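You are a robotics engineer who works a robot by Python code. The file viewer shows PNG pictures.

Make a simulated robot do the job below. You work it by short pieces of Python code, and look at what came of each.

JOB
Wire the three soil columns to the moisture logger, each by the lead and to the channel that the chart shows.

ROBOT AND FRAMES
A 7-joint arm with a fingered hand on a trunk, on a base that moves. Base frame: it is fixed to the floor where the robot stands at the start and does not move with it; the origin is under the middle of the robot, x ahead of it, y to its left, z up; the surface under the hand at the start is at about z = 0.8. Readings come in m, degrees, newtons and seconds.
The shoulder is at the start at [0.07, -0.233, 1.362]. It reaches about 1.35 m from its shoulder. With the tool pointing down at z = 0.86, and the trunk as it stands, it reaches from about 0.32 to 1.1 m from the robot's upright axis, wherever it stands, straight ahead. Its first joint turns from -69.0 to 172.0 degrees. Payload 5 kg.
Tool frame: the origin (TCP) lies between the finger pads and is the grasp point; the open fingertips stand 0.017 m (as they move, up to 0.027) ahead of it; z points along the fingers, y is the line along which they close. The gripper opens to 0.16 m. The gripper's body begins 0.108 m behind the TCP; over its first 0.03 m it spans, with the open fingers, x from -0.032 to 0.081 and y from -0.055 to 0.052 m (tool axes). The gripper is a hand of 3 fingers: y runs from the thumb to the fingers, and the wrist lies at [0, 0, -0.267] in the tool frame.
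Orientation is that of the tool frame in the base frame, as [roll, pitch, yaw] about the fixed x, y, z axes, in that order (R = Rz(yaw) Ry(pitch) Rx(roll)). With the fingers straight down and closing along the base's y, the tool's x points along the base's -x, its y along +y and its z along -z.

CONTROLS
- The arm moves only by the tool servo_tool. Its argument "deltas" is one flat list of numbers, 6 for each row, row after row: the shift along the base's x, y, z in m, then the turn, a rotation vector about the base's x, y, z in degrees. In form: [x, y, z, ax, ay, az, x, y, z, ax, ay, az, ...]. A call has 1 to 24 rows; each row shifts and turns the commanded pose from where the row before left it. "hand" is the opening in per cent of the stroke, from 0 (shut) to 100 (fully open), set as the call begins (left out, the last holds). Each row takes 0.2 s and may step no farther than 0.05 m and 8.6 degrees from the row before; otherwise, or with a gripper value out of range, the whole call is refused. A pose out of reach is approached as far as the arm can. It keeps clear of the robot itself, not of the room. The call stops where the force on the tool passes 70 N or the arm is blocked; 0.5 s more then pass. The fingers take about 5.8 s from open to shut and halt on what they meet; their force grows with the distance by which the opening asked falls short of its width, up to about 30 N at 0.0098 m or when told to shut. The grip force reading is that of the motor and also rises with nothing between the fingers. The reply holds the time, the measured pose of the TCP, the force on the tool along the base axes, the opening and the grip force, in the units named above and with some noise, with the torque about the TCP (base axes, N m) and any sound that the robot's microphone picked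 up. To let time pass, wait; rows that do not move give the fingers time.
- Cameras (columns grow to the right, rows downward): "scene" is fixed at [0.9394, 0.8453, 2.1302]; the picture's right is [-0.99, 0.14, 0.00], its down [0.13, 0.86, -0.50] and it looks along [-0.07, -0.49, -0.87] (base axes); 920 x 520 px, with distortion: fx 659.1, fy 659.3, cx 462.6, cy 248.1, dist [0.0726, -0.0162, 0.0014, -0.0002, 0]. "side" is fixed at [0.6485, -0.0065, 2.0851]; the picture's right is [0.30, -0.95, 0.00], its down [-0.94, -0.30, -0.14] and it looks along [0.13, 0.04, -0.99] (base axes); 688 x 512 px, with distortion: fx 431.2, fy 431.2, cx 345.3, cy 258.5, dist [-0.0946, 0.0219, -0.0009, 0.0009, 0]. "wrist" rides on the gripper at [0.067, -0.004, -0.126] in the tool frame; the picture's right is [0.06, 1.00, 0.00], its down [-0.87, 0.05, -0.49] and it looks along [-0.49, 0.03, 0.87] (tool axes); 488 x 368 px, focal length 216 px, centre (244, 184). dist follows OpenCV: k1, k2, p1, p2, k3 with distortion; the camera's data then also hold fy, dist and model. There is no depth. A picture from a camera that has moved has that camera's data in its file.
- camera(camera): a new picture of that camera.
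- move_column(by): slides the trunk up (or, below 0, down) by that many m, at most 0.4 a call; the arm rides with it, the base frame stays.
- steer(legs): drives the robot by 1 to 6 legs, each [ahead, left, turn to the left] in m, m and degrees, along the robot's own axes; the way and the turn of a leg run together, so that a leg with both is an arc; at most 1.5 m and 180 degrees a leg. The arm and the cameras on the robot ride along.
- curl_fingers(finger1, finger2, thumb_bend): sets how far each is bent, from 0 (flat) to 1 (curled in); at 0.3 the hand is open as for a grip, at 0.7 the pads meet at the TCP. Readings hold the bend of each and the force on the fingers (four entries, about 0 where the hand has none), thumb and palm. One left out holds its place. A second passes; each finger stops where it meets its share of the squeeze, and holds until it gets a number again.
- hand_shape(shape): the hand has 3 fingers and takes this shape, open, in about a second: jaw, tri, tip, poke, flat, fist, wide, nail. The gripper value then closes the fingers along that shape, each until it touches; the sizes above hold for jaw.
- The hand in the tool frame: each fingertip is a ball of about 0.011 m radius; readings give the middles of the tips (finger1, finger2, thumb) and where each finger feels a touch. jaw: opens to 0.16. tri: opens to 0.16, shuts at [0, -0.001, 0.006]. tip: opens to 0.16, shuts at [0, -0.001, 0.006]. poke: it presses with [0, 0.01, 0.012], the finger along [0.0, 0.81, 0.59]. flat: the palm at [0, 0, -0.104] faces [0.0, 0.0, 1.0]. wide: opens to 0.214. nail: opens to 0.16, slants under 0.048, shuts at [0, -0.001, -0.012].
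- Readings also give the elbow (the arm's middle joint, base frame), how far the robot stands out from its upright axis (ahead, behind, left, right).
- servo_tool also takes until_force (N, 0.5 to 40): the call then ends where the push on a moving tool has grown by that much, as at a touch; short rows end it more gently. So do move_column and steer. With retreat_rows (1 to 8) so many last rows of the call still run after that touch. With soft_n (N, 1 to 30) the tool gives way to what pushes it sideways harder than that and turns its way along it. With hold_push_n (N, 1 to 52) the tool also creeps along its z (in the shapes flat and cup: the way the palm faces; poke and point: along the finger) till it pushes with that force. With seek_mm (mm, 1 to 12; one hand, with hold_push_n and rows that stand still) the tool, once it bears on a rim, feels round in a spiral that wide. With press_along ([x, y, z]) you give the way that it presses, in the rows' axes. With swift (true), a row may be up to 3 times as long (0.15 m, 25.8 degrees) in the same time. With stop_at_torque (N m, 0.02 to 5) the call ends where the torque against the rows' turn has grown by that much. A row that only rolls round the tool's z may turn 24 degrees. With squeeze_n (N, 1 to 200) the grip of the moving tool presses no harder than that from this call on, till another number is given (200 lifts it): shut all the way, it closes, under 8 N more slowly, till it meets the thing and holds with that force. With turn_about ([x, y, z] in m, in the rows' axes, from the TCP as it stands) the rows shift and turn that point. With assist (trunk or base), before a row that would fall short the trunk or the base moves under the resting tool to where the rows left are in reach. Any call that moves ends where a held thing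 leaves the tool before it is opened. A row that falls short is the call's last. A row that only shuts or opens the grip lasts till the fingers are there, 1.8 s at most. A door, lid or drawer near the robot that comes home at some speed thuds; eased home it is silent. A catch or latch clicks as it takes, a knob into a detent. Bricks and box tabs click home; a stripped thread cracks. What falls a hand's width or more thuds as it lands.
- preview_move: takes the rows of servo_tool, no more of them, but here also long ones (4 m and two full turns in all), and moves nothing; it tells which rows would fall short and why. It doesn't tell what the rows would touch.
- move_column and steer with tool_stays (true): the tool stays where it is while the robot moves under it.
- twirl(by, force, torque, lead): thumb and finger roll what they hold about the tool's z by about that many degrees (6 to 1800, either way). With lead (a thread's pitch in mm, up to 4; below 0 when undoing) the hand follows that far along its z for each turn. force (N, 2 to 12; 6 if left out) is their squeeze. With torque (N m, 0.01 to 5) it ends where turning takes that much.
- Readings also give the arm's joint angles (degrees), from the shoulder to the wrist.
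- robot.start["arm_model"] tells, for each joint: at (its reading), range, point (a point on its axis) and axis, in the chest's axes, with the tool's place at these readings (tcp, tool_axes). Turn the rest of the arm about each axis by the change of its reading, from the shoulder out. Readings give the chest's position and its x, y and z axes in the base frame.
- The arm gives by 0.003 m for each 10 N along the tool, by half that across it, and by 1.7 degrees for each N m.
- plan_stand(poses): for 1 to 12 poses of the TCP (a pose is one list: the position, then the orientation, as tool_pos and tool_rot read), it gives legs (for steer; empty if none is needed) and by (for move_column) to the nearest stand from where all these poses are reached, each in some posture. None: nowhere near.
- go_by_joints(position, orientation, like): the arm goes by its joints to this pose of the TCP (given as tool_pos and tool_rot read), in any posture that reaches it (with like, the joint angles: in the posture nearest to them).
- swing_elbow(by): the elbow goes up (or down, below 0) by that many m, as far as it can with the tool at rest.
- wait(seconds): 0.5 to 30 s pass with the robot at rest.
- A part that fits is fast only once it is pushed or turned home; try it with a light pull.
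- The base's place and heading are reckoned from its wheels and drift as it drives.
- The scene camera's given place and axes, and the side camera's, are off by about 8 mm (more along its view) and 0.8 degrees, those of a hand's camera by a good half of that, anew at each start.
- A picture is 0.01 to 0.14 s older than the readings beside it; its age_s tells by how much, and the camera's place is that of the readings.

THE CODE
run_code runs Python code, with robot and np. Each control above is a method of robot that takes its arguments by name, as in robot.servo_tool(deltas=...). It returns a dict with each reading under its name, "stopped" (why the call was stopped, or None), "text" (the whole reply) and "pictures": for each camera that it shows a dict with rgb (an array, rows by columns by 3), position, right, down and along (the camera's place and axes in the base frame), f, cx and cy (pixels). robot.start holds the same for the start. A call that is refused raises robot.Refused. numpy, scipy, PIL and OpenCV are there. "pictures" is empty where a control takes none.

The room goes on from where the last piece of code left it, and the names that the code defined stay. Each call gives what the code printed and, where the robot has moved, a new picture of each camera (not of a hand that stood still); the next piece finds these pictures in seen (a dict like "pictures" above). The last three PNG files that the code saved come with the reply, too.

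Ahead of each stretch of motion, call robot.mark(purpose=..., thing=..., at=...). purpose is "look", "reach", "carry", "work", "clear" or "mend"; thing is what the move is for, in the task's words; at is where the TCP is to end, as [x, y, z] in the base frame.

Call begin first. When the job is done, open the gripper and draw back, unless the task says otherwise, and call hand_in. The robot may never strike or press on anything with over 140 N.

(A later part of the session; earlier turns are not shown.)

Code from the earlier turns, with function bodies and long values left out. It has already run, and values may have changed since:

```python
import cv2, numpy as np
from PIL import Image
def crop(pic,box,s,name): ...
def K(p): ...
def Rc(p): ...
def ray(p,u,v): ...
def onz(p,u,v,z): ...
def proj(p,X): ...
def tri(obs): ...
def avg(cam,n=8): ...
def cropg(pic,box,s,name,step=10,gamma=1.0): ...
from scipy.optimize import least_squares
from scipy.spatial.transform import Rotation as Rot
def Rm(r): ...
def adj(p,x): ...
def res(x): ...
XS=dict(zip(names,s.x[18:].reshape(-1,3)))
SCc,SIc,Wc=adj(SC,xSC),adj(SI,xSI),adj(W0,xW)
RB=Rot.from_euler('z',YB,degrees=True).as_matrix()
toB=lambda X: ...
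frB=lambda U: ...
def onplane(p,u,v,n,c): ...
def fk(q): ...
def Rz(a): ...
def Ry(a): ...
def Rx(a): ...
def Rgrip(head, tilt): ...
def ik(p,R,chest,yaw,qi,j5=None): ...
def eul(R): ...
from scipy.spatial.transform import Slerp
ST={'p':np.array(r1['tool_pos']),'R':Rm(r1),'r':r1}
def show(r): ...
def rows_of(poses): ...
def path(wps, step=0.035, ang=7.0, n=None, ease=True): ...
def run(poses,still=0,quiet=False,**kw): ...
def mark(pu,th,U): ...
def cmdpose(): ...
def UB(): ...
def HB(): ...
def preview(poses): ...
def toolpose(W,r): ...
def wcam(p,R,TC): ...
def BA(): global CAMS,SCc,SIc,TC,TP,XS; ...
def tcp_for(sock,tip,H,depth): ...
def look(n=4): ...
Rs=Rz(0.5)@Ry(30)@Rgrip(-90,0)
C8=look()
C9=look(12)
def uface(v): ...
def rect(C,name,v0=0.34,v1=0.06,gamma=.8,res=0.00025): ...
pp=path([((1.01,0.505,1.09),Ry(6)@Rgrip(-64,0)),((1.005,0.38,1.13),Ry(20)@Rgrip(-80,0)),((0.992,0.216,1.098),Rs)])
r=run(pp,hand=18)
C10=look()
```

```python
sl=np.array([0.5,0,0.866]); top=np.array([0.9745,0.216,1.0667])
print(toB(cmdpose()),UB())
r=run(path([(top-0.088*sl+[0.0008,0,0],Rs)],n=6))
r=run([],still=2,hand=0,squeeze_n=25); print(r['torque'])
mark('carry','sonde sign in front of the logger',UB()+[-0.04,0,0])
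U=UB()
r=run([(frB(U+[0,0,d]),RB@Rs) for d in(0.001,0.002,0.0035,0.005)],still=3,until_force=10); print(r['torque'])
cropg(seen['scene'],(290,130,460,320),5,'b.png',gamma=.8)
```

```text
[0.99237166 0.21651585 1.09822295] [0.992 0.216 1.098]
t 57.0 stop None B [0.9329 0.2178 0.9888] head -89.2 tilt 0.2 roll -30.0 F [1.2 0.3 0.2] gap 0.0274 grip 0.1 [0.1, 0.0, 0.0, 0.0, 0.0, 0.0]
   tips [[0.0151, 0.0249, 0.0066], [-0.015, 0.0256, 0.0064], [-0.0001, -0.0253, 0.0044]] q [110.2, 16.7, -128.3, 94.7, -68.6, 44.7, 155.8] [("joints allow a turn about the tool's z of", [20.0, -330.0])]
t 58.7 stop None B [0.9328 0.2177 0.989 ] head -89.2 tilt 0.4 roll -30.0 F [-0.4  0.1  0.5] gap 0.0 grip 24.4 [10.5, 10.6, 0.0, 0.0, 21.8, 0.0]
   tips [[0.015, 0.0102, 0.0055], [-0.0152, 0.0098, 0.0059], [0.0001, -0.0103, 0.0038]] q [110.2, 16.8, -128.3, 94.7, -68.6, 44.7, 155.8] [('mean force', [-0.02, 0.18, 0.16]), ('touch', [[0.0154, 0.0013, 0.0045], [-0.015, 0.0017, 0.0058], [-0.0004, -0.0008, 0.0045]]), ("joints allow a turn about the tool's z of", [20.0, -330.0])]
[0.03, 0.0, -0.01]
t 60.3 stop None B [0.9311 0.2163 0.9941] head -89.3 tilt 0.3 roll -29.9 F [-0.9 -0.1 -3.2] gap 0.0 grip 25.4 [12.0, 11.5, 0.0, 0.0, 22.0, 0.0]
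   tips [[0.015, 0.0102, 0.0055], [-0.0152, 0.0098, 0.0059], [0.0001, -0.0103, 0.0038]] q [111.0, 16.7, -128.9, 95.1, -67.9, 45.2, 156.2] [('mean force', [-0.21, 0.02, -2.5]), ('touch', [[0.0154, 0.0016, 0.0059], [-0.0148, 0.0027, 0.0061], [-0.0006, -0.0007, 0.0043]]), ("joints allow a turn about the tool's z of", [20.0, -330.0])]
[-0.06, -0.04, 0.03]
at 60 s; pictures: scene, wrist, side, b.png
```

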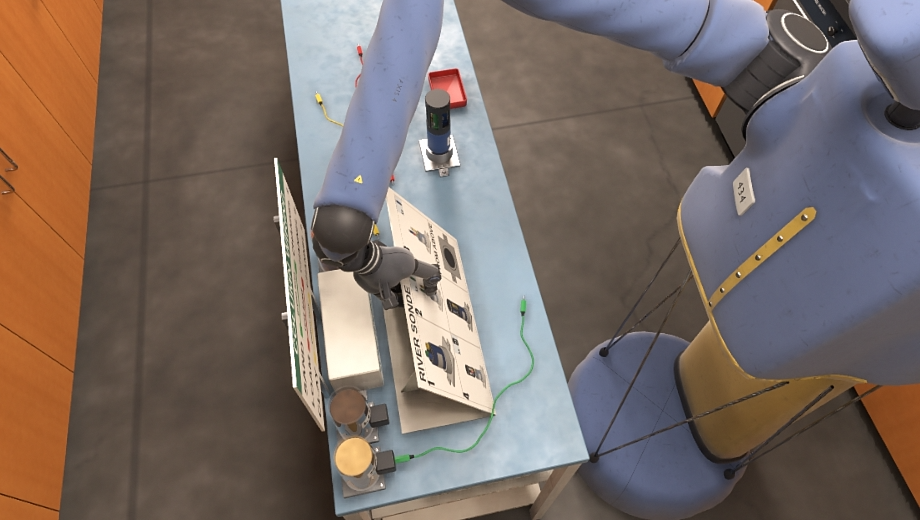

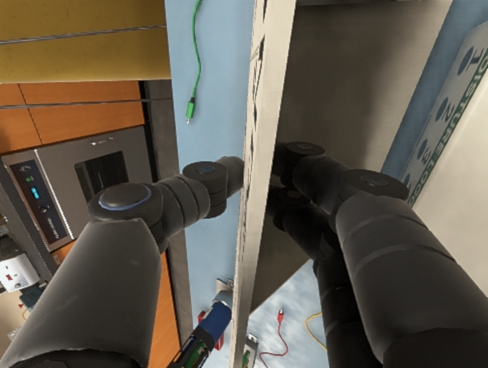

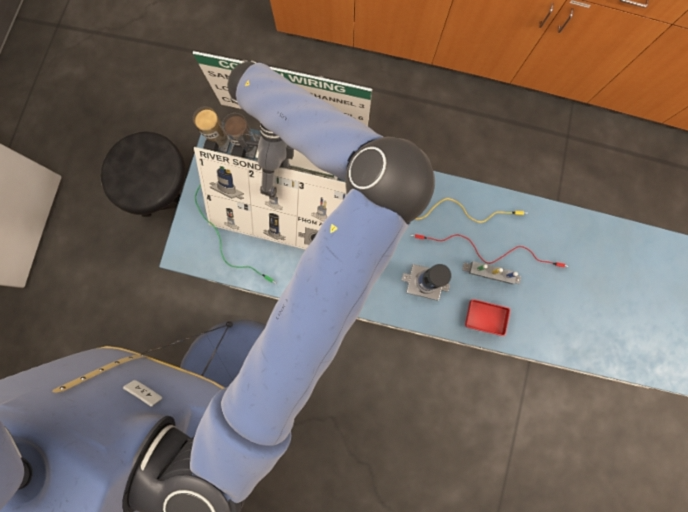

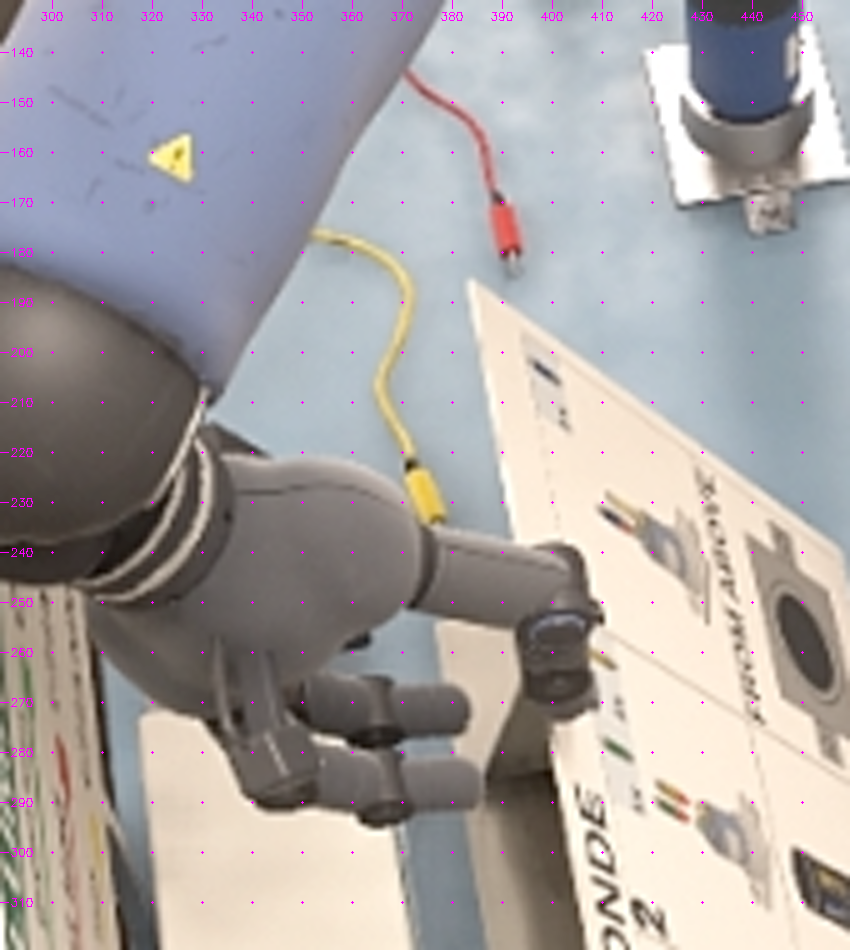

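```python
C11=look()
U=UB()
r=run(path([(U+[-0.020,0,0.001],Rs),(U+[-0.041,0,0.0],Rs)],n=7),until_force=5)
if not r['stopped']:
    U=UB(); r=run([(frB(U+[0,0,-d]),RB@Rs) for d in(0.002,0.004,0.0052)],still=3,until_force=6)
S=avg('scene',3)
cropg(S,(370,350,560,470),6,'a.png'); cropg(S,(360,170,500,300),7,'b.png'); rect(C11,'c.png')
```

```text
t 62.3 stop None B [0.8912 0.2166 0.9964] head -89.3 tilt 0.4 roll -29.9 F [ 1.7 -0.3  2.6] gap 0.0 grip 24.8 [12.2, 12.1, 0.1, 0.1, 24.0, 0.0]
   tips [[0.015, 0.0102, 0.0055], [-0.0152, 0.0084, 0.0056], [0.0001, -0.0103, 0.0038]] q [110.8, 19.7, -126.3, 101.5, -67.6, 42.2, 160.7] [('touch', [[0.0152, 0.0011, 0.0054], [-0.0145, 0.0013, 0.0053], [-0.0002, -0.0013, 0.0035]]), ("joints allow a turn about the tool's z of", [10.0, -340.0])]
t 63.8 stop stopped in row 3: the force on the tool changed by as much as was asked; the commanded pose now lies on the row's line, as far along as the tool got B [0.8916 0.2163 0.9964] head -89.4 tilt 0.5 roll -30.1 F [ 0.3 -0.8 -1.5] gap 0.0 grip 24.3 [12.3, 12.3, 0.0, 0.1, 23.9, 0.0]
   tips [[0.015, 0.0102, 0.0055], [-0.0152, 0.0084, 0.0056], [-0.0009, -0.0104, 0.0045]] q [110.8, 19.7, -126.1, 101.4, -67.8, 42.3, 160.5] [('touch', [[0.0147, 0.0018, 0.0049], [-0.0144, 0.0011, 0.005], [0.0002, -0.0011, 0.0042]]), ("joints allow a turn about the tool's z of", [10.0, -340.0]), ('stopped in row 3', "the force on the tool changed by as much as was asked; the commanded pose now lies on the row's line, as far along as the tool got")]
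at 64 s; pictures: scene, wrist, side, a.png, b.png, c.png
```

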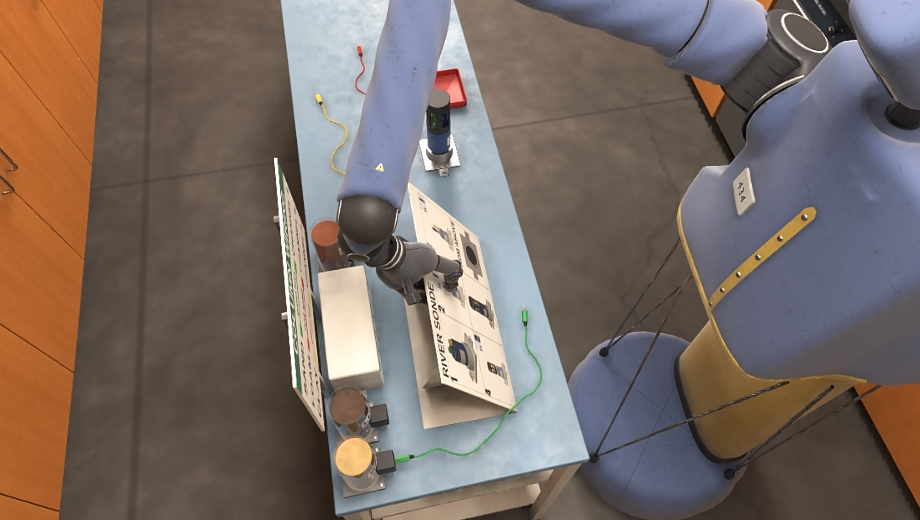

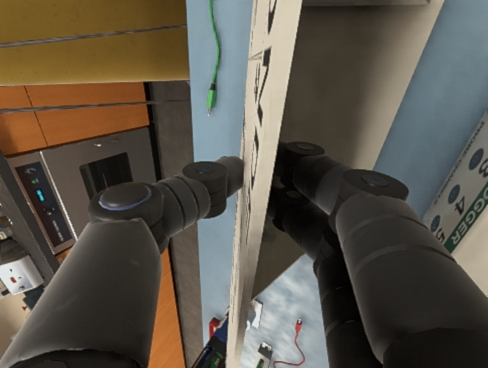

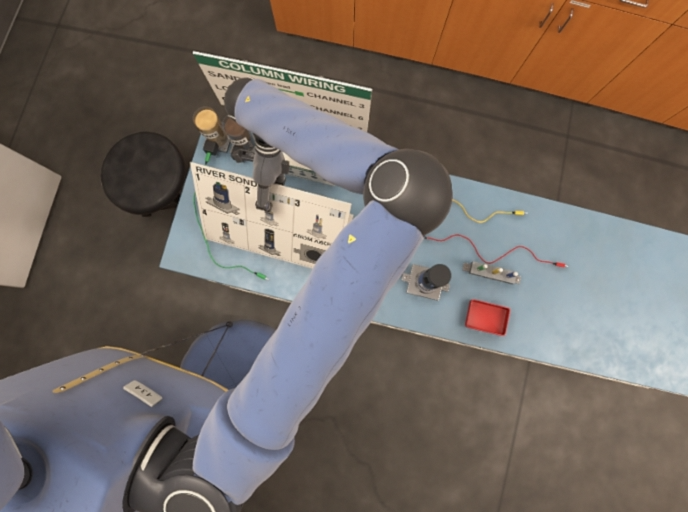

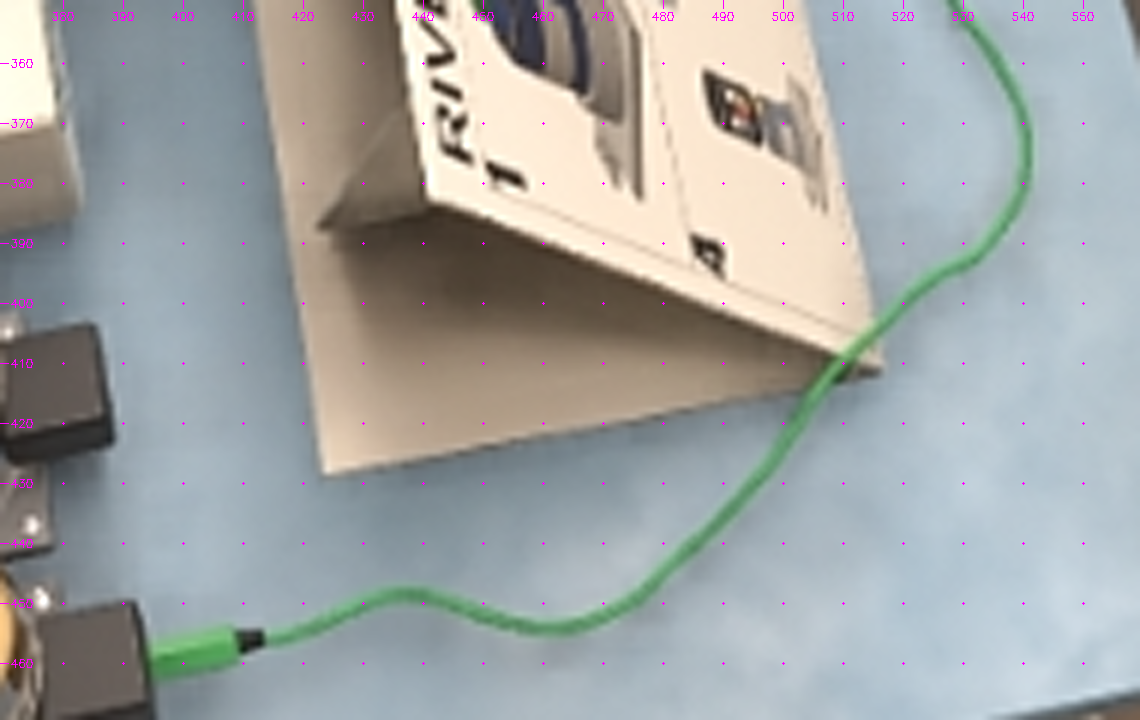

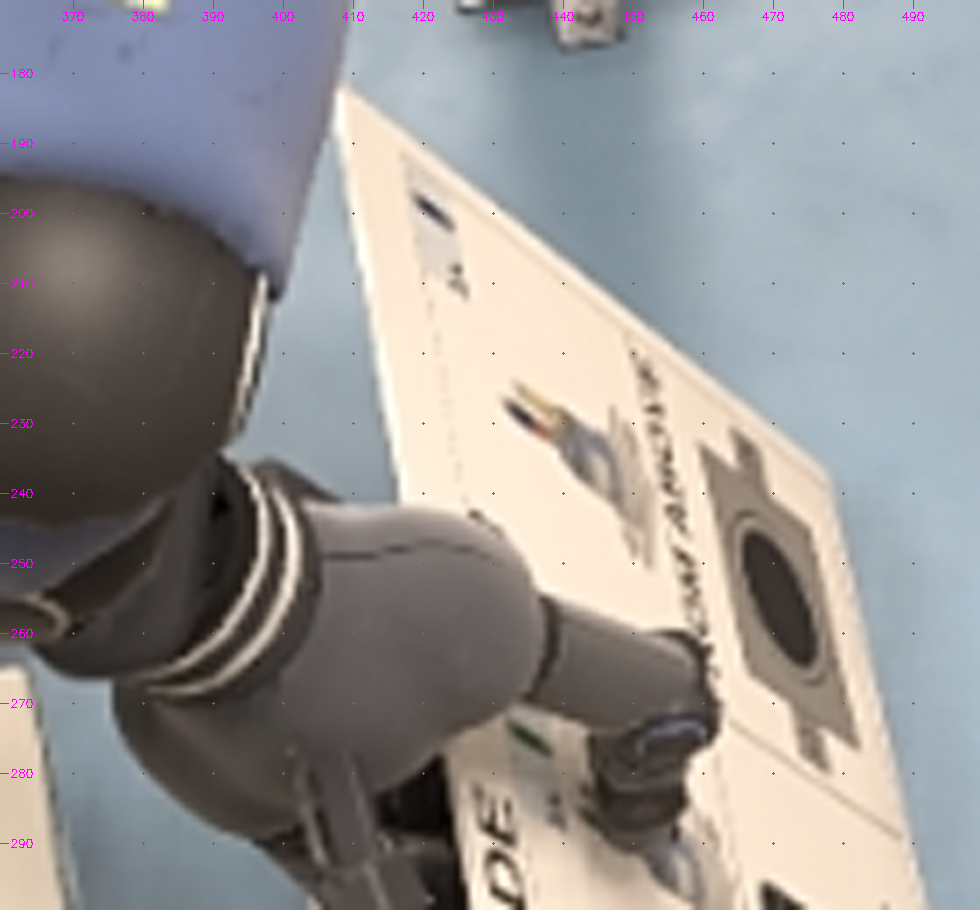

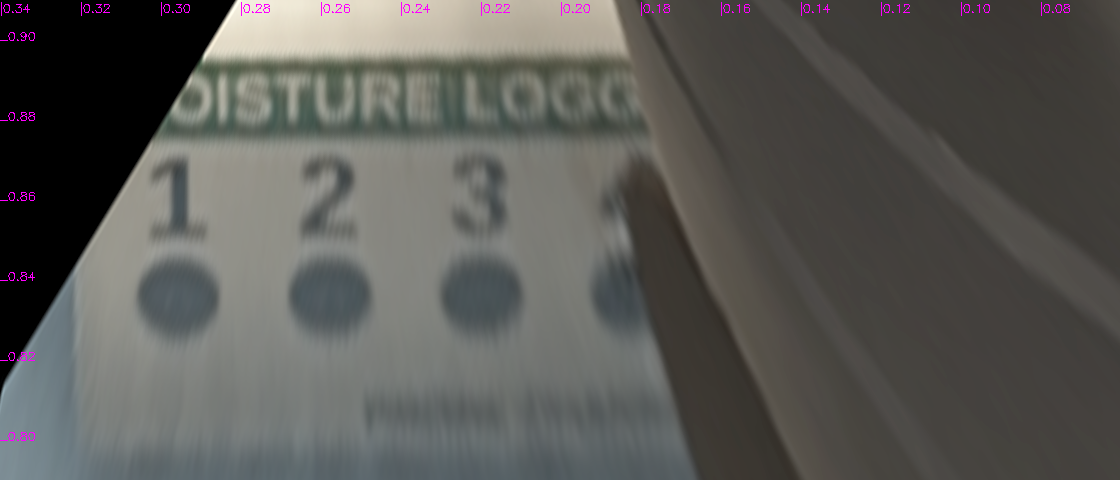

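```python
SG={'tl':XS['sign top L'],'tr':XS['sign top R'],'bl':XS['sign bot L'],'br':XS['sign bot R'],'kl':onz(SCc,405.5,433.7,.802),'kr':XS['base back R']}
SG0={'tl':[(419,388),(194,149)],'tr':[(384,185.5),(354,185.5)],'bl':[(498.5,413.5),(208.5,227.5)],'br':[(458,239.5),(341.7,259.3)],'kl':[(405.5,433.7),None],'kr':[(376.7,254.3),(355.7,199.5)]}
def signpose(sc,si={},flat=False):
    c=frB((0.823,0.215,0.80))
    def T(x,X): return Rz(x[2])@RB@Ry(0 if flat else x[3])@RB.T@(X-c)+c+frB((x[0],x[1],0))
    def f(x): return np.concatenate([proj(Cm,T(x,SG[k]))[0]-proj(Cm,SG[k])[0]-(np.array(uv)-SG0[k][j]) for j,(Cm,d) in enumerate(((SCc,sc),(SIc,si))) for k,uv in d.items()])
    s=least_squares(f,np.zeros(4)); return s.x.round(4),np.abs(s.fun).max().round(1)
print(signpose({'tl':(440.7,382.9),'tr':(408.2,181.8),'bl':(516.5,411.2),'br':(477.5,236.5),'kl':(423.5,428.7)}))
print(toB(cmdpose()))
```

```text
(array([-0.0422,  0.0023, -1.4149, -0.0769]), np.float64(0.6))
[0.89112968 0.21700126 0.99653923]
at 64 s; pictures: scene, wrist, side
```

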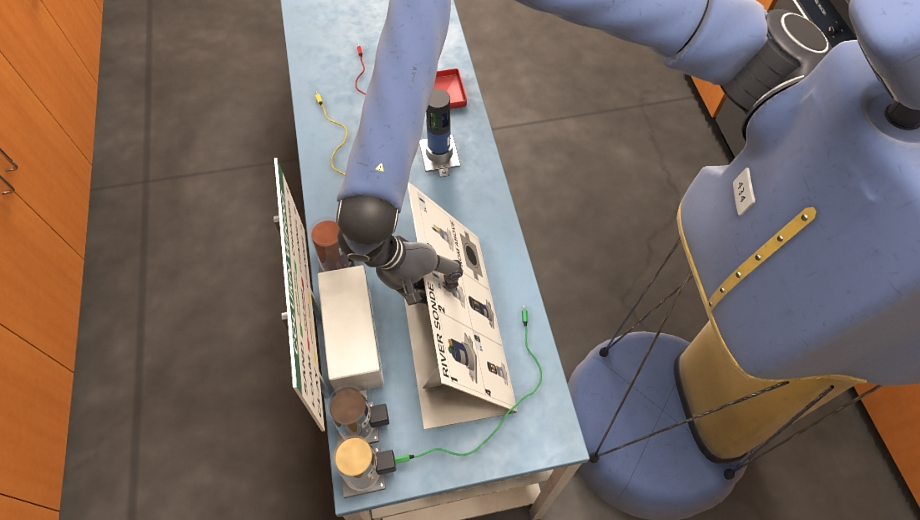

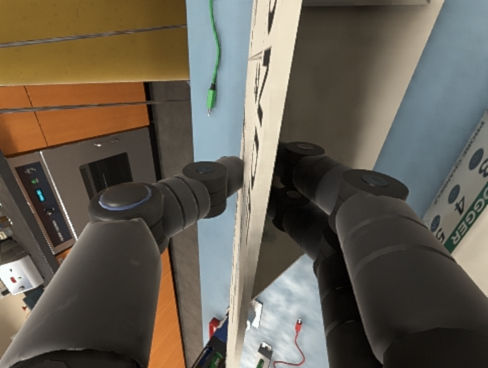

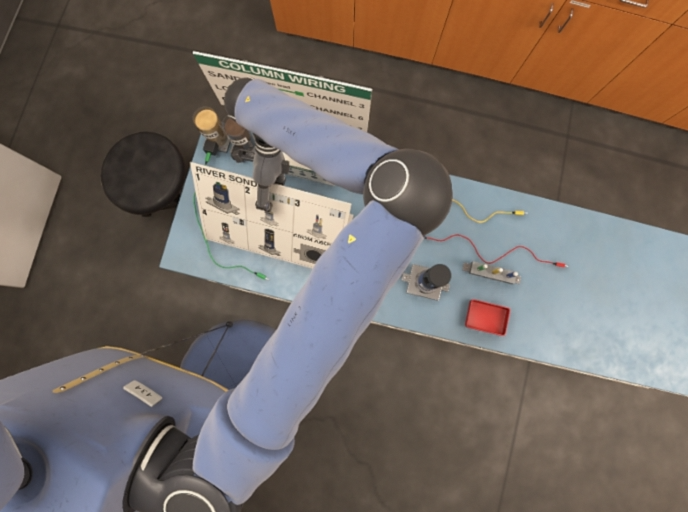

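```python
ST['p']=cmdpose(); ST['R']=RB@Rs
C=look(); cropg(C,(195,70,230,125),16,'a.png',step=5); cropg(S,(510,298,540,335),20,'b.png',step=5)
ch=np.array(ST['r']['chest position'])
for j5 in(-84,-75,-65,-55,-45):
  for qi in (np.array([60,60,-90,130,-70,-16,150.]),):
    q,e,Pj=ik(frB((0.71,0.235,0.80)),RB@Rgrip(-103,0),ch,0.2,qi,j5); print(q.round(0),round(e,2),toB(Pj[3]).round(2))
U=UB()
pp=path([(U+0.10*sl,Rs),((0.90,0.22,1.125),Ry(15)@Rgrip(-92,0)),((0.78,0.23,1.06),Rgrip(-98,0)),((0.71,0.235,0.86),Rgrip(-103,0)),((0.71,0.235,0.80),Rgrip(-103,0))])
print(len(pp),preview(pp))
```

```text
[ 52.  43. -78. 131. -84. -26. 172.] 4.66 [ 0.66 -0.27  1.1 ]
[ 52.  43. -78. 131. -84. -26. 172.] 4.66 [ 0.66 -0.27  1.1 ]
[ 52.  43. -78. 131. -84. -26. 172.] 4.66 [ 0.66 -0.27  1.1 ]
[ 52.  43. -78. 131. -84. -26. 172.] 4.66 [ 0.66 -0.27  1.1 ]
[ 52.  43. -78. 131. -84. -26. 172.] 4.66 [ 0.66 -0.27  1.1 ]
18 would fall short: row 7, 8, 9, 10, 11, 12, 13, 14, 15, 16 (row 7: joint 5, 7 at its end (1 is at the shoulder); short by 0.013 m and 2.0 degrees; another posture of the arm reaches the last pose; with assist the robot looks for a place from which the rows are in reach)
at 64 s; pictures: scene, wrist, side, a.png, b.png
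```

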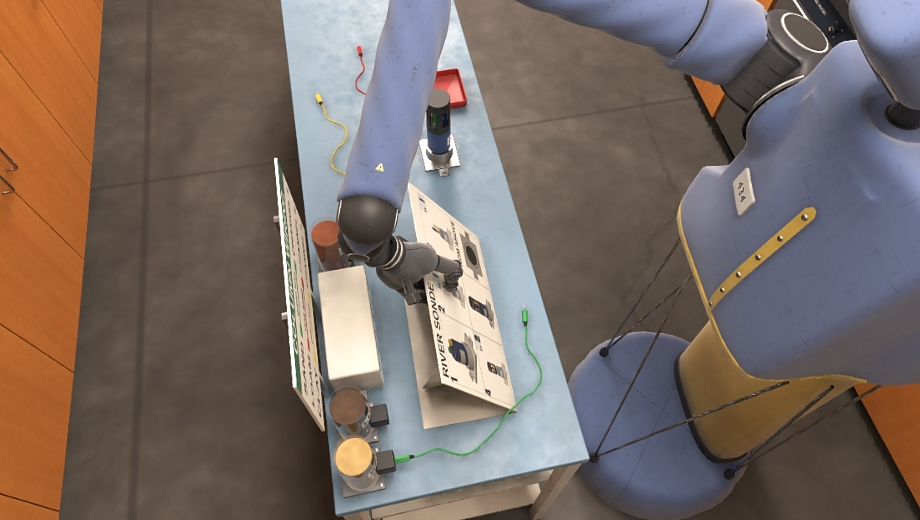

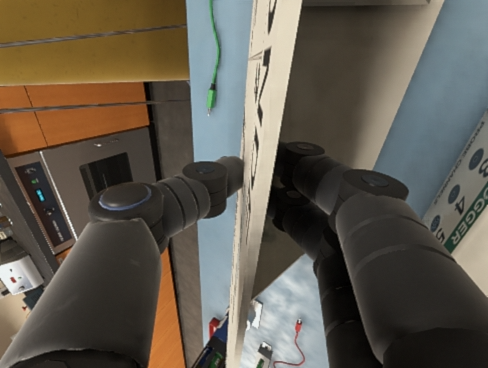

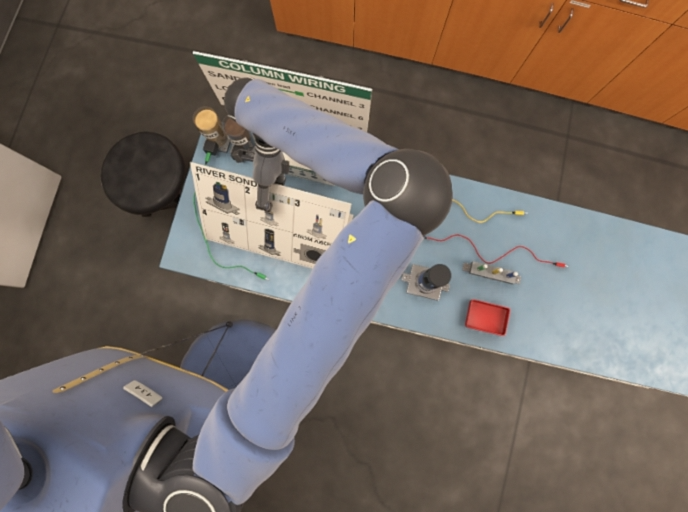

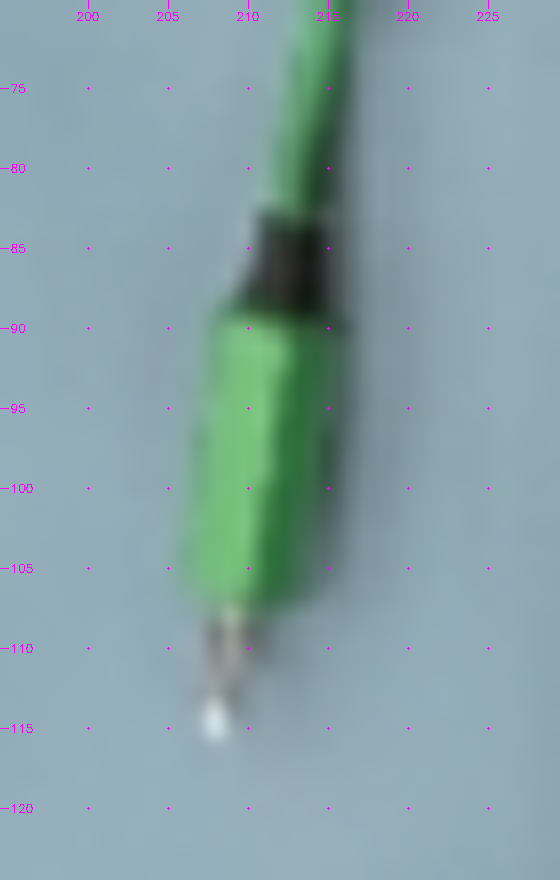

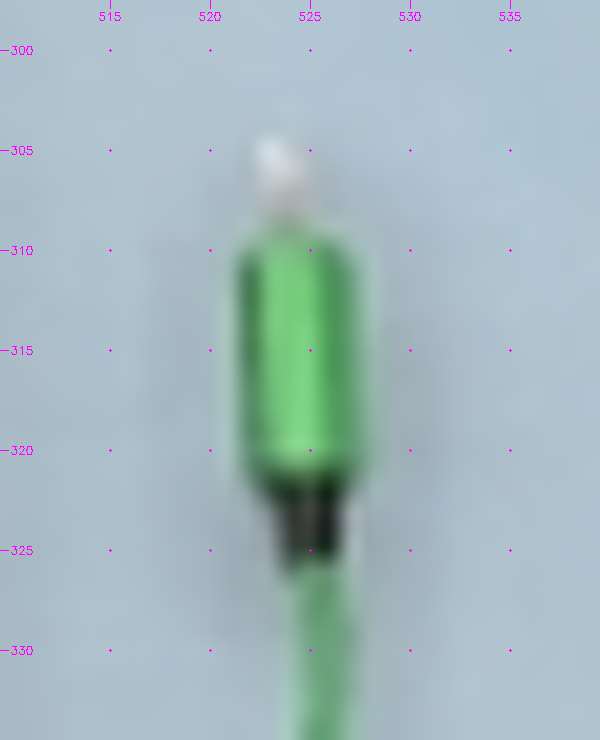

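```python
def plugpose(C,a,b,z=0.8058):
    A=toB(onz(C,*a,z));B=toB(onz(C,*b,z)); h=np.degrees(np.arctan2(*(B-A)[[1,0]])); d=(B-A)/np.linalg.norm(B-A)
    print('boot',A.round(4),'tip',B.round(4),'len %.4f head %.1f'%(np.linalg.norm(B-A),h))
    return (A+B)/2-d*0.0085,h     # TCP place, heading
GR=plugpose(C,(212.8,82.7),(207.9,115.8)); plugpose(SCc,(525,325.3),(523,304.2))
G,h=plugpose(CAMS['W1'],(78.8,111.7),(102.7,110.3))
mark('clear','sonde sign in front of the logger',UB()+0.11*sl)
r=robot.hand_shape(shape='nail'); ST['r']=r; show(r)
mark('reach','red lead',(G[0],G[1],0.80))
pp=path([(UB()+0.06*sl,Rs),(UB()+0.125*sl,Rs),((0.97,0.12,1.14),Ry(15)@Rgrip(-55,0)),((0.98,-0.06,1.13),Rgrip(15,0)),((0.975,-0.19,1.03),Rgrip(75,0)),((G[0],G[1],0.845),Rgrip(h,0))],step=0.04,ang=7.4)
print(len(pp),preview(pp))
r=run(pp,hand=15)
C=look(); cropg(C,(215,115,275,215),10,'a.png',step=5,gamma=.8)
```

```text
boot [0.7206 0.2492 0.8058] tip [0.7104 0.1967 0.8058] len 0.0535 head -100.9
boot [0.7219 0.2472 0.8058] tip [0.714  0.1972 0.8058] len 0.0506 head -99.0
boot [ 0.9546 -0.2298  0.8058] tip [ 0.9517 -0.1786  0.8058] len 0.0513 head 93.2
t 64.7 stop None B [0.8909 0.2166 0.9961] head -89.3 tilt 0.5 roll -30.1 F [ 0.9 -0.4 -0.6] gap 0.16 grip 0.0 [0.0, 0.0, 0.0, 0.0, 0.1, 0.1]
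   tips [[0.0148, 0.0822, 0.0102], [-0.0148, 0.0871, 0.0077], [0.0004, -0.0878, 0.0066]] q [110.7, 19.7, -126.1, 101.5, -67.8, 42.2, 160.6] []
33 every row is in reach
t 72.6 stop None B [ 0.953  -0.2136  0.8451] head 93.4 tilt 0.1 roll 0.1 F [-0.4 -0.1  0.1] gap 0.0237 grip 0.0 [0.0, 0.1, 0.0, 0.0, 0.0, 0.0]
   tips [[0.0148, 0.0227, -0.0119], [-0.0153, 0.023, -0.0124], [0.0003, -0.024, -0.013]] q [100.4, 59.6, -124.5, 98.4, -64.2, 1.2, -59.2] [("joints allow a turn about the tool's z of", [230.0, -110.0])]
at 73 s; pictures: scene, wrist, side, a.png
```

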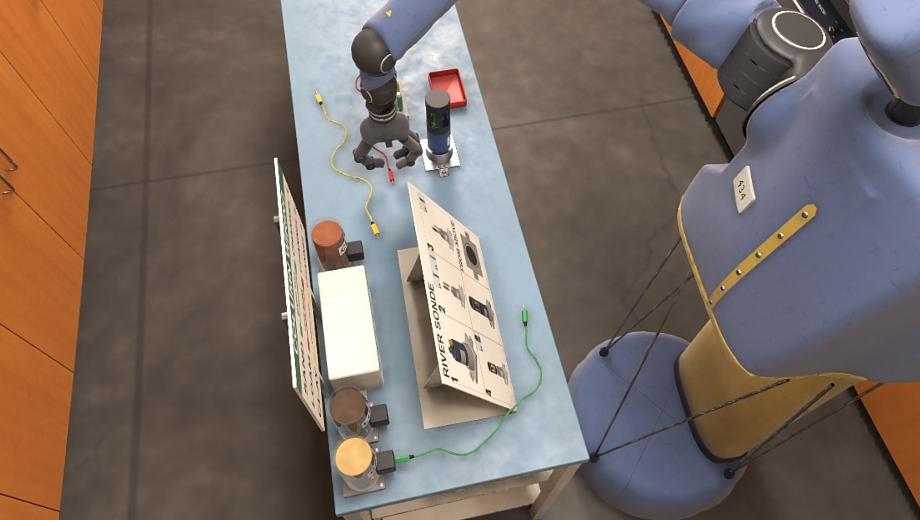

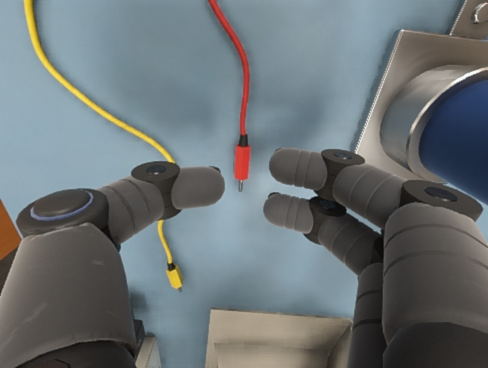

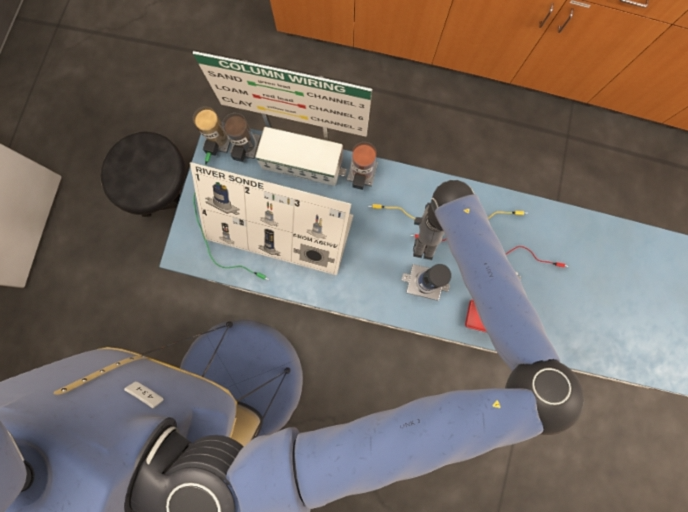

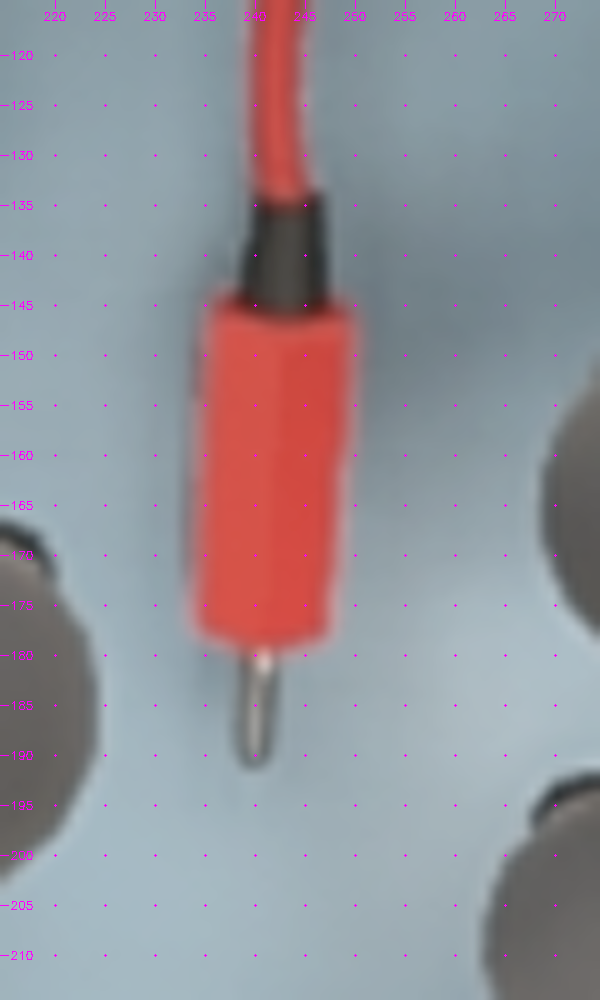

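```python
def pick(G,h):
    Hh=Rgrip(h,0)
    run(path([((G[0],G[1],0.815),Hh),((G[0],G[1],0.8005),Hh)],n=4),hand=13.5,quiet=True)
    r=run([],still=4,hold_push_n=3)
    if not r.get('touch'): r=run([],still=4,hold_push_n=3)
    r=run([],still=4,hand=0,squeeze_n=5,hold_push_n=3)
    ST['R']=RB@Hh; ST['p']=cmdpose()
    return r
G,h=plugpose(C,(243.4,133.7),(239.7,191.4))
print(G,toB(C['tp'][0]),UB())
r=pick(G,h)
mark('carry','red lead',(1.0,0.391,0.838))
r=run(path([(UB()+[0,0,0.024],HB())],n=3))
C=look(); cropg(C,(210,140,275,240),10,'a.png',step=5,gamma=.7)
```

```text
boot [ 0.956  -0.2301  0.8058] tip [ 0.9531 -0.1787  0.8058] len 0.0515 head 93.2
[ 0.95499764 -0.2128774   0.8058    ] [ 0.95265379 -0.21330245  0.84519691] [ 0.9536129  -0.21267136  0.845     ]
t 75.5 stop None B [ 0.9551 -0.214   0.798 ] head 93.2 tilt 0.1 roll 0.0 F [-0.2 -0.7  3.6] gap 0.0231 grip 0.0 [0.2, 2.2, 0.0, 0.1, 1.3, 0.1]
   tips [[0.0148, 0.0227, -0.0119], [-0.0152, 0.0211, -0.0117], [0.0001, -0.022, -0.0128]] q [96.0, 58.3, -124.4, 95.7, -60.7, -0.1, -60.2] [('mean force', [-0.32, -0.3, 0.8]), ('touch', [None, [-0.0162, 0.0173, -0.0021], [0.0007, -0.022, -0.0021]]), ("joints allow a turn about the tool's z of", [240.0, -110.0])]
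t 77.5 stop None B [ 0.9555 -0.2137  0.7981] head 93.3 tilt 0.1 roll 0.0 F [ 0.  -1.2  2.7] gap 0.0058 grip 5.0 [1.5, 3.1, 0.1, 0.0, 4.5, 0.0]
   tips [[0.0146, 0.0128, -0.0114], [-0.0153, 0.0126, -0.0121], [-0.0001, -0.0158, -0.0133]] q [96.0, 58.3, -124.3, 95.6, -60.7, -0.1, -60.2] [('mean force', [0.16, -0.22, 2.32]), ('touch', [[0.0152, 0.0041, -0.0083], [-0.015, 0.0059, -0.0066], [-0.0021, -0.0063, -0.0078]]), ("joints allow a turn about the tool's z of", [240.0, -110.0])]
t 78.5 stop None B [ 0.9543 -0.2128  0.8212] head 93.3 tilt -0.0 roll -0.0 F [ 0.1  0.1 -0.2] gap 0.004 grip 5.2 [0.9, 2.1, 0.0, 0.0, 2.9, 0.0]
   tips [[0.015, 0.011, -0.0116], [-0.0154, 0.0104, -0.0118], [-0.0007, -0.0142, -0.0125]] q [97.7, 59.2, -123.6, 97.0, -62.8, 0.3, -59.9] [('touch', [[0.0112, 0.0022, -0.0034], [-0.0118, 0.0039, -0.0048], [-0.0043, -0.0054, -0.0049]]), ("joints allow a turn about the tool's z of", [230.0, -110.0])]
at 79 s; pictures: scene, wrist, side, a.png
```

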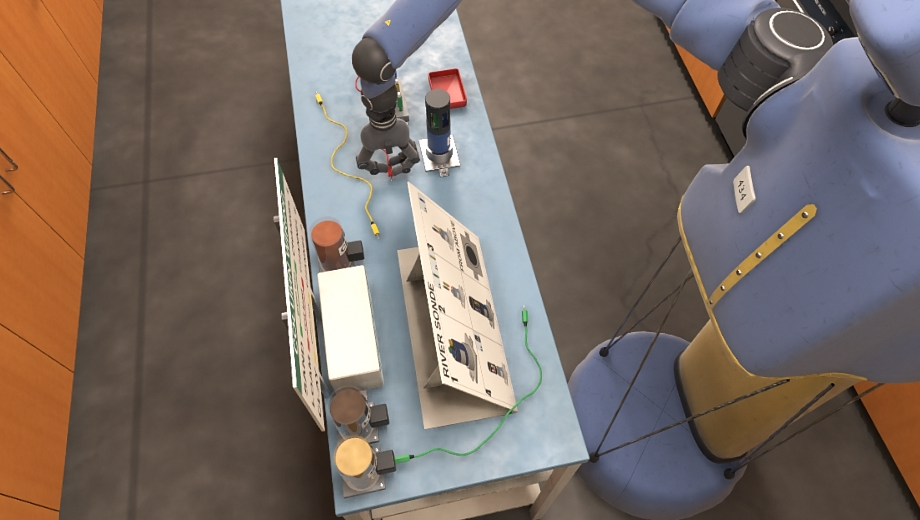

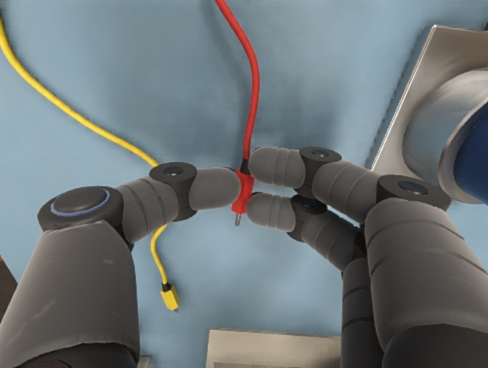

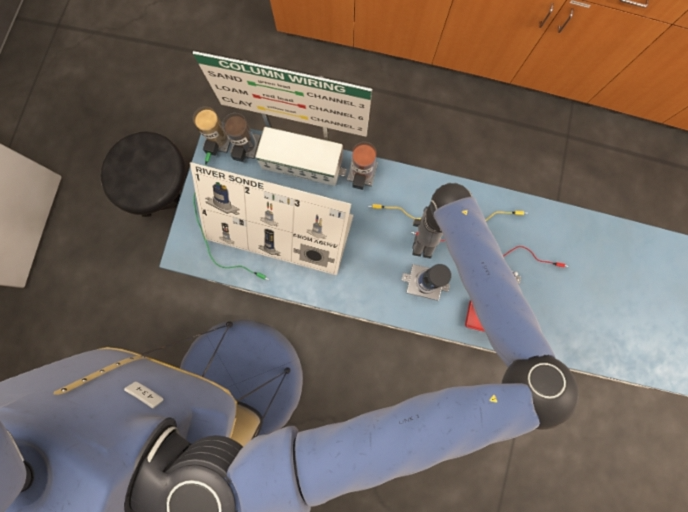

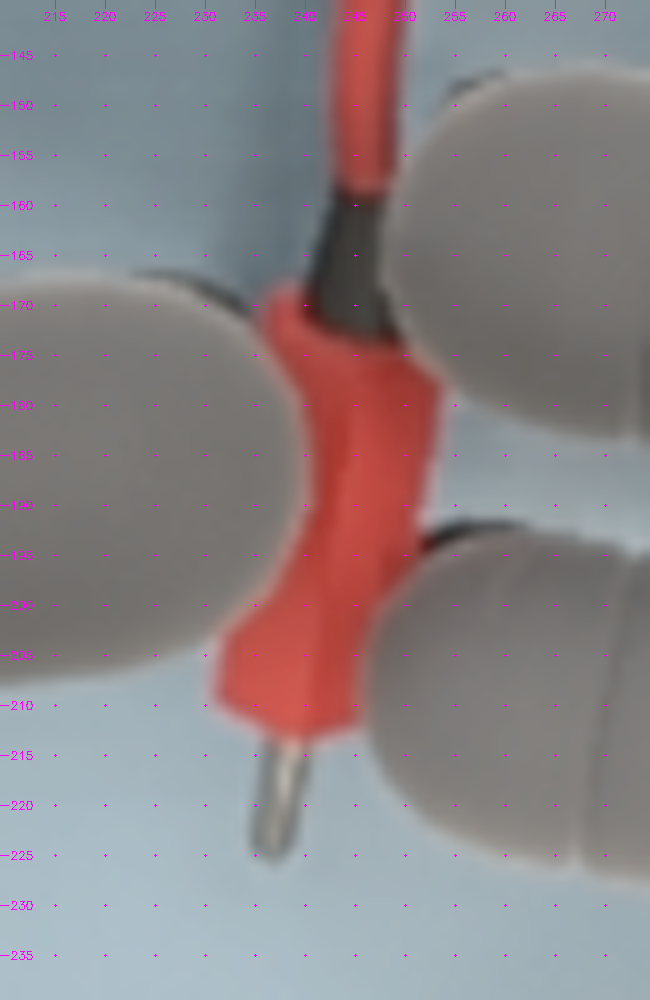

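```python
for uv,x in(((172,170),.013),((81,201),.016),((319,152),.027),((416,186),.029)): print(onplane(TC,*uv,np.array([1.,0,0]),x).round(4))
print(signpose({'tl':(440.7,382.9),'tr':(408.2,181.8),'bl':(516.5,411.2),'br':(477.5,236.5),'kl':(423.5,428.7)},flat=True))
from scipy.spatial import cKDTree
def quad(a,b,c,d=0.002,tri_=False):
    a,b,c=map(np.array,(a,b,c)); s,t=np.meshgrid(np.linspace(0,1,int(np.linalg.norm(b-a)/d)+2),np.linspace(0,1,int(np.linalg.norm(c-a)/d)+2)); s=s.ravel();t=t.ravel()
    if tri_: m=s+t<=1.0001; s=s[m];t=t[m]
    return a+np.outer(s,b-a)+np.outer(t,c-a)
def box(lo,hi):
    lo=np.array(lo);hi=np.array(hi);E=np.diag(hi-lo)
    return np.vstack([quad(o,o+s*E[i],o+s*E[j]) for o,s in((lo,1),(hi,-1)) for i,j in((0,1),(0,2),(1,2))])
def cyl(u,v,r,z0,z1): 
    return np.array([[u+r*np.cos(a),v+r*np.sin(a),z] for a in np.linspace(0,6.283,90) for z in np.linspace(z0,z1,60)]+[[u+k*r*np.cos(a),v+k*r*np.sin(a),z1] for a in np.linspace(0,6.283,60) for k in(0,.3,.6)])
def skew(X): X=np.array(X,float); X[:,0]+=(0.215-X[:,1])*0.0087; return X
def mv(X): c=np.array([0.823,0.215,0]); return (skew(X)-c)@Rz(-1.41).T+c+[-0.0422,0.0023,0]
OBS={'sign':mv(np.vstack([quad((0.823+o,.005,.8046),(0.974+o,.005,1.068),(0.823+o,.426,.8046)) for o in(-.002,.003)])),
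'gusset':mv(np.vstack([quad((1.006,v,.802),(0.826,v,.802),(0.945,v,1.015),tri_=True) for v in(.088,.092,.340,.344)])),
'chart':skew(quad((1.150,.015,.969),(1.150,.437,.969),(1.150,.015,1.213))),
'logger':skew(box((1.0433,.08,.8),(1.143,.321,.90))),
'columns':np.vstack([cyl(u,v,.035,.8,.958) for u,v in((1.111,.0106),(1.108,.391),(1.107,.481))]+[skew(box((1.0433,v-.0165,.822),(1.08,v+.0165,.858))) for v in(.011,.391,.481)]),
'sonde':np.vstack([cyl(.8214,-.257,.029,.8,1.004),box((.885,-.51,.8),(.913,-.385,.885))]),
'sandplug':box((1.003,.475,.834),(1.041,.487,.846))}
TR={k:cKDTree(v) for k,v in OBS.items()}
def handsph(g=0.003,plug=True):
    S=[];o=(g-0.003)/2
    def cap(a,b,ra,rb,n=5):
        for t in np.linspace(0,1,n): S.append(np.r_[np.array(a)*(1-t)+np.array(b)*t,ra*(1-t)+rb*t])
    for x,s in((.015,1),(-.015,1),(0,-1)):
        y0=(.011 if s>0 else .015)+o
        cap((x,s*y0,-.012),(x,s*(y0+.024),-.019),.011,.013); cap((x,s*(y0+.024),-.019),(x,s*(.064+o*.6),-.05),.013,.015); cap((x,s*(.064+o*.6),-.05),(x,s*.038,-.115),.015,.015,8)
    for x in(-.012,.012):
        for z in(-.125,-.145): cap((x,-.033,z),(x,.033,z),.024,.024)
    cap((.04,-.004,-.15),(.071,-.004,-.137),.012,.019,3); S.append([-.038,0,-.148,.017]); cap((0,0,-.17),(0,0,-.22),.032,.032); S.append([0,0,-.267,.04])
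    if plug: cap((.017,0,-.002),(-.036,0,-.002),.005,.002)
    return np.array(S)
def clear(poses,g=0.003,plug=True,sub=2):
    S=handsph(g,plug); best={}; q=np.array(ST['r']['joint angles']); ch=np.array(ST['r']['chest position']); yaw=ST['r']['robot x, y, heading'][2]
    prev=(ST['p'],ST['R'])
    for i,(p,R) in enumerate(poses):
        q,e,Pj=ik(p,R,ch,yaw,q,-70)
        for t in np.linspace(0,1,sub+1)[1:]:
            Rt=Slerp([0,1],Rot.from_matrix([prev[1],R]))(t).as_matrix(); X=S[:,:3]@Rt.T+prev[0]*(1-t)+p*t; rr=S[:,3]
            X=np.vstack([X]+[Pj[4]+(Pj[3]-Pj[4])*s for s in np.linspace(0,1,10)]); rr=np.r_[rr,np.linspace(.047,.06,10)]
            for k,T in TR.items():
                d=T.query(toB(X),distance_upper_bound=.12)[0]-rr; j=d.argmin()
                if d[j]<best.get(k,(0.05,))[0]: best[k]=(round(float(d[j]),4),i,S[j,:3].round(3).tolist() if j<len(S) else 'arm')
        prev=(p,R)
    return best
Ht=Rgrip(3,8)
pp=path([((0.962,-0.17,0.84),Rgrip(60,2)),((0.98,-0.12,0.85),Rgrip(22,6)),((0.993,-0.04,0.85),Ht),((0.993,0.10,0.85),Ht),((0.993,0.24,0.85),Ht)],step=0.03)
print(len(pp),clear(pp),preview(pp))
p2=[(frB((0.993,v,0.85)),RB@Ht) for v in np.arange(.24,.392,.015)]+[(frB((0.995,.392,0.84)),RB@Rgrip(3,0)),(frB((1.002,.392,0.829)),RB@Rgrip(3,0))]
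print(clear(pp+p2))
```

```text
[ 0.013  -0.0395 -0.0205]
[ 0.016  -0.0625 -0.0559]
[ 0.027   0.0356 -0.0189]
[ 0.029   0.06   -0.0543]
(array([-0.0424,  0.0023, -1.4248,  0.    ]), np.float64(0.5))
24 {'sonde': (0.0328, 0, [0.015, 0.064, -0.05]), 'columns': (0.013, 14, [-0.036, 0.0, -0.002]), 'sign': (0.0231, 23, [0.071, -0.004, -0.137]), 'logger': (0.0122, 23, [-0.036, 0.0, -0.002]), 'gusset': (0.0154, 17, [0.071, -0.004, -0.137])} every row is in reach
{'sonde': (0.0328, 0, [0.015, 0.064, -0.05]), 'columns': (0.0018, 36, [-0.036, 0.0, -0.002]), 'sign': (0.0149, 35, [0.071, -0.004, -0.137]), 'logger': (0.0116, 29, [-0.036, 0.0, -0.002]), 'gusset': (0.0115, 31, [0.071, -0.004, -0.137]), 'sandplug': (0.0214, 36, [-0.015, 0.057, -0.042])}
at 79 s; pictures: scene, wrist, side
```

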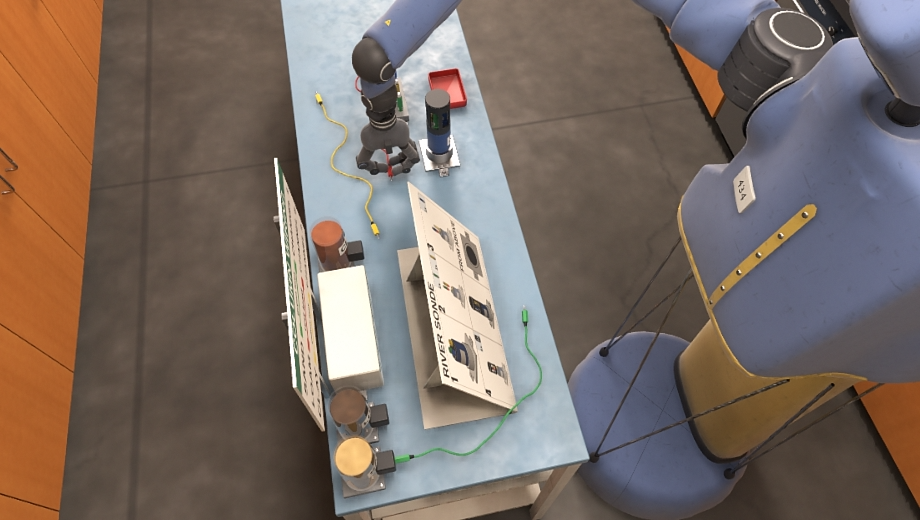

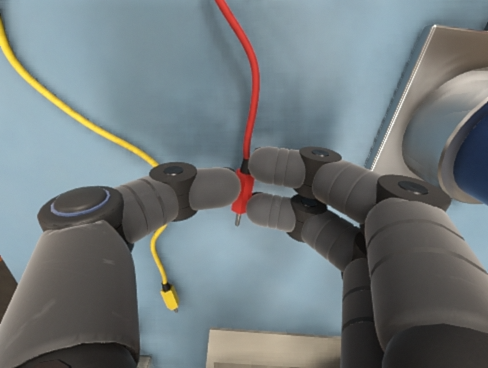

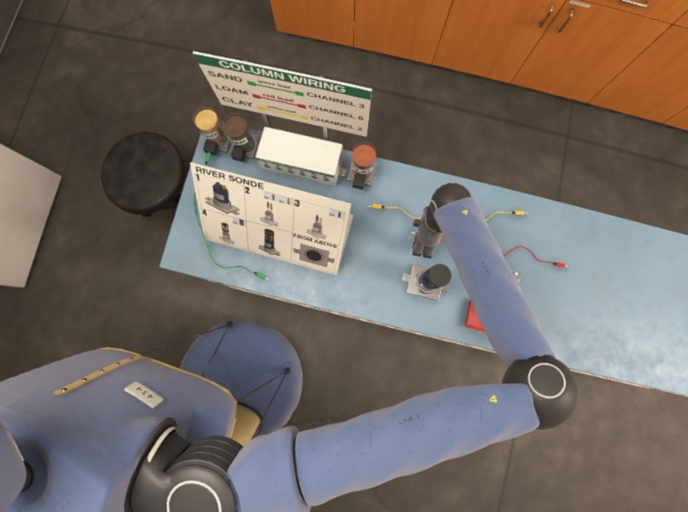

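```python
Ht=Rgrip(3,9)
pp=path([((0.962,-0.17,0.84),Rgrip(60,2)),((0.98,-0.12,0.85),Rgrip(22,6)),((0.993,-0.04,0.85),Ht),((0.993,0.115,0.85),Ht)],step=0.03)
r=run(pp,squeeze_n=10)
C12=look(); rect(C12,'a.png',0.24,-0.04); cropg(C12,(200,140,275,270),8,'b.png',step=5,gamma=.7)
```

```text
t 83.1 stop None B [0.9932 0.1148 0.8502] head 3.2 tilt 9.1 roll 0.1 F [-0.6 -1.4  0.4] gap 0.0017 grip 9.7 [3.8, 6.1, 0.1, 0.1, 9.7, 0.0]
   tips [[0.014, 0.0098, -0.012], [-0.0154, 0.0104, -0.0118], [0.0005, -0.0135, -0.0129]] q [93.8, 31.8, -114.7, 96.1, -72.1, 8.3, 56.9] [('touch', [[0.0103, 0.0024, -0.0033], [-0.0131, 0.0043, -0.0052], [-0.0043, -0.0064, -0.0052]]), ("joints allow a turn about the tool's z of", [120.0, -240.0])]
at 86 s; pictures: scene, wrist, side, a.png, b.png
```

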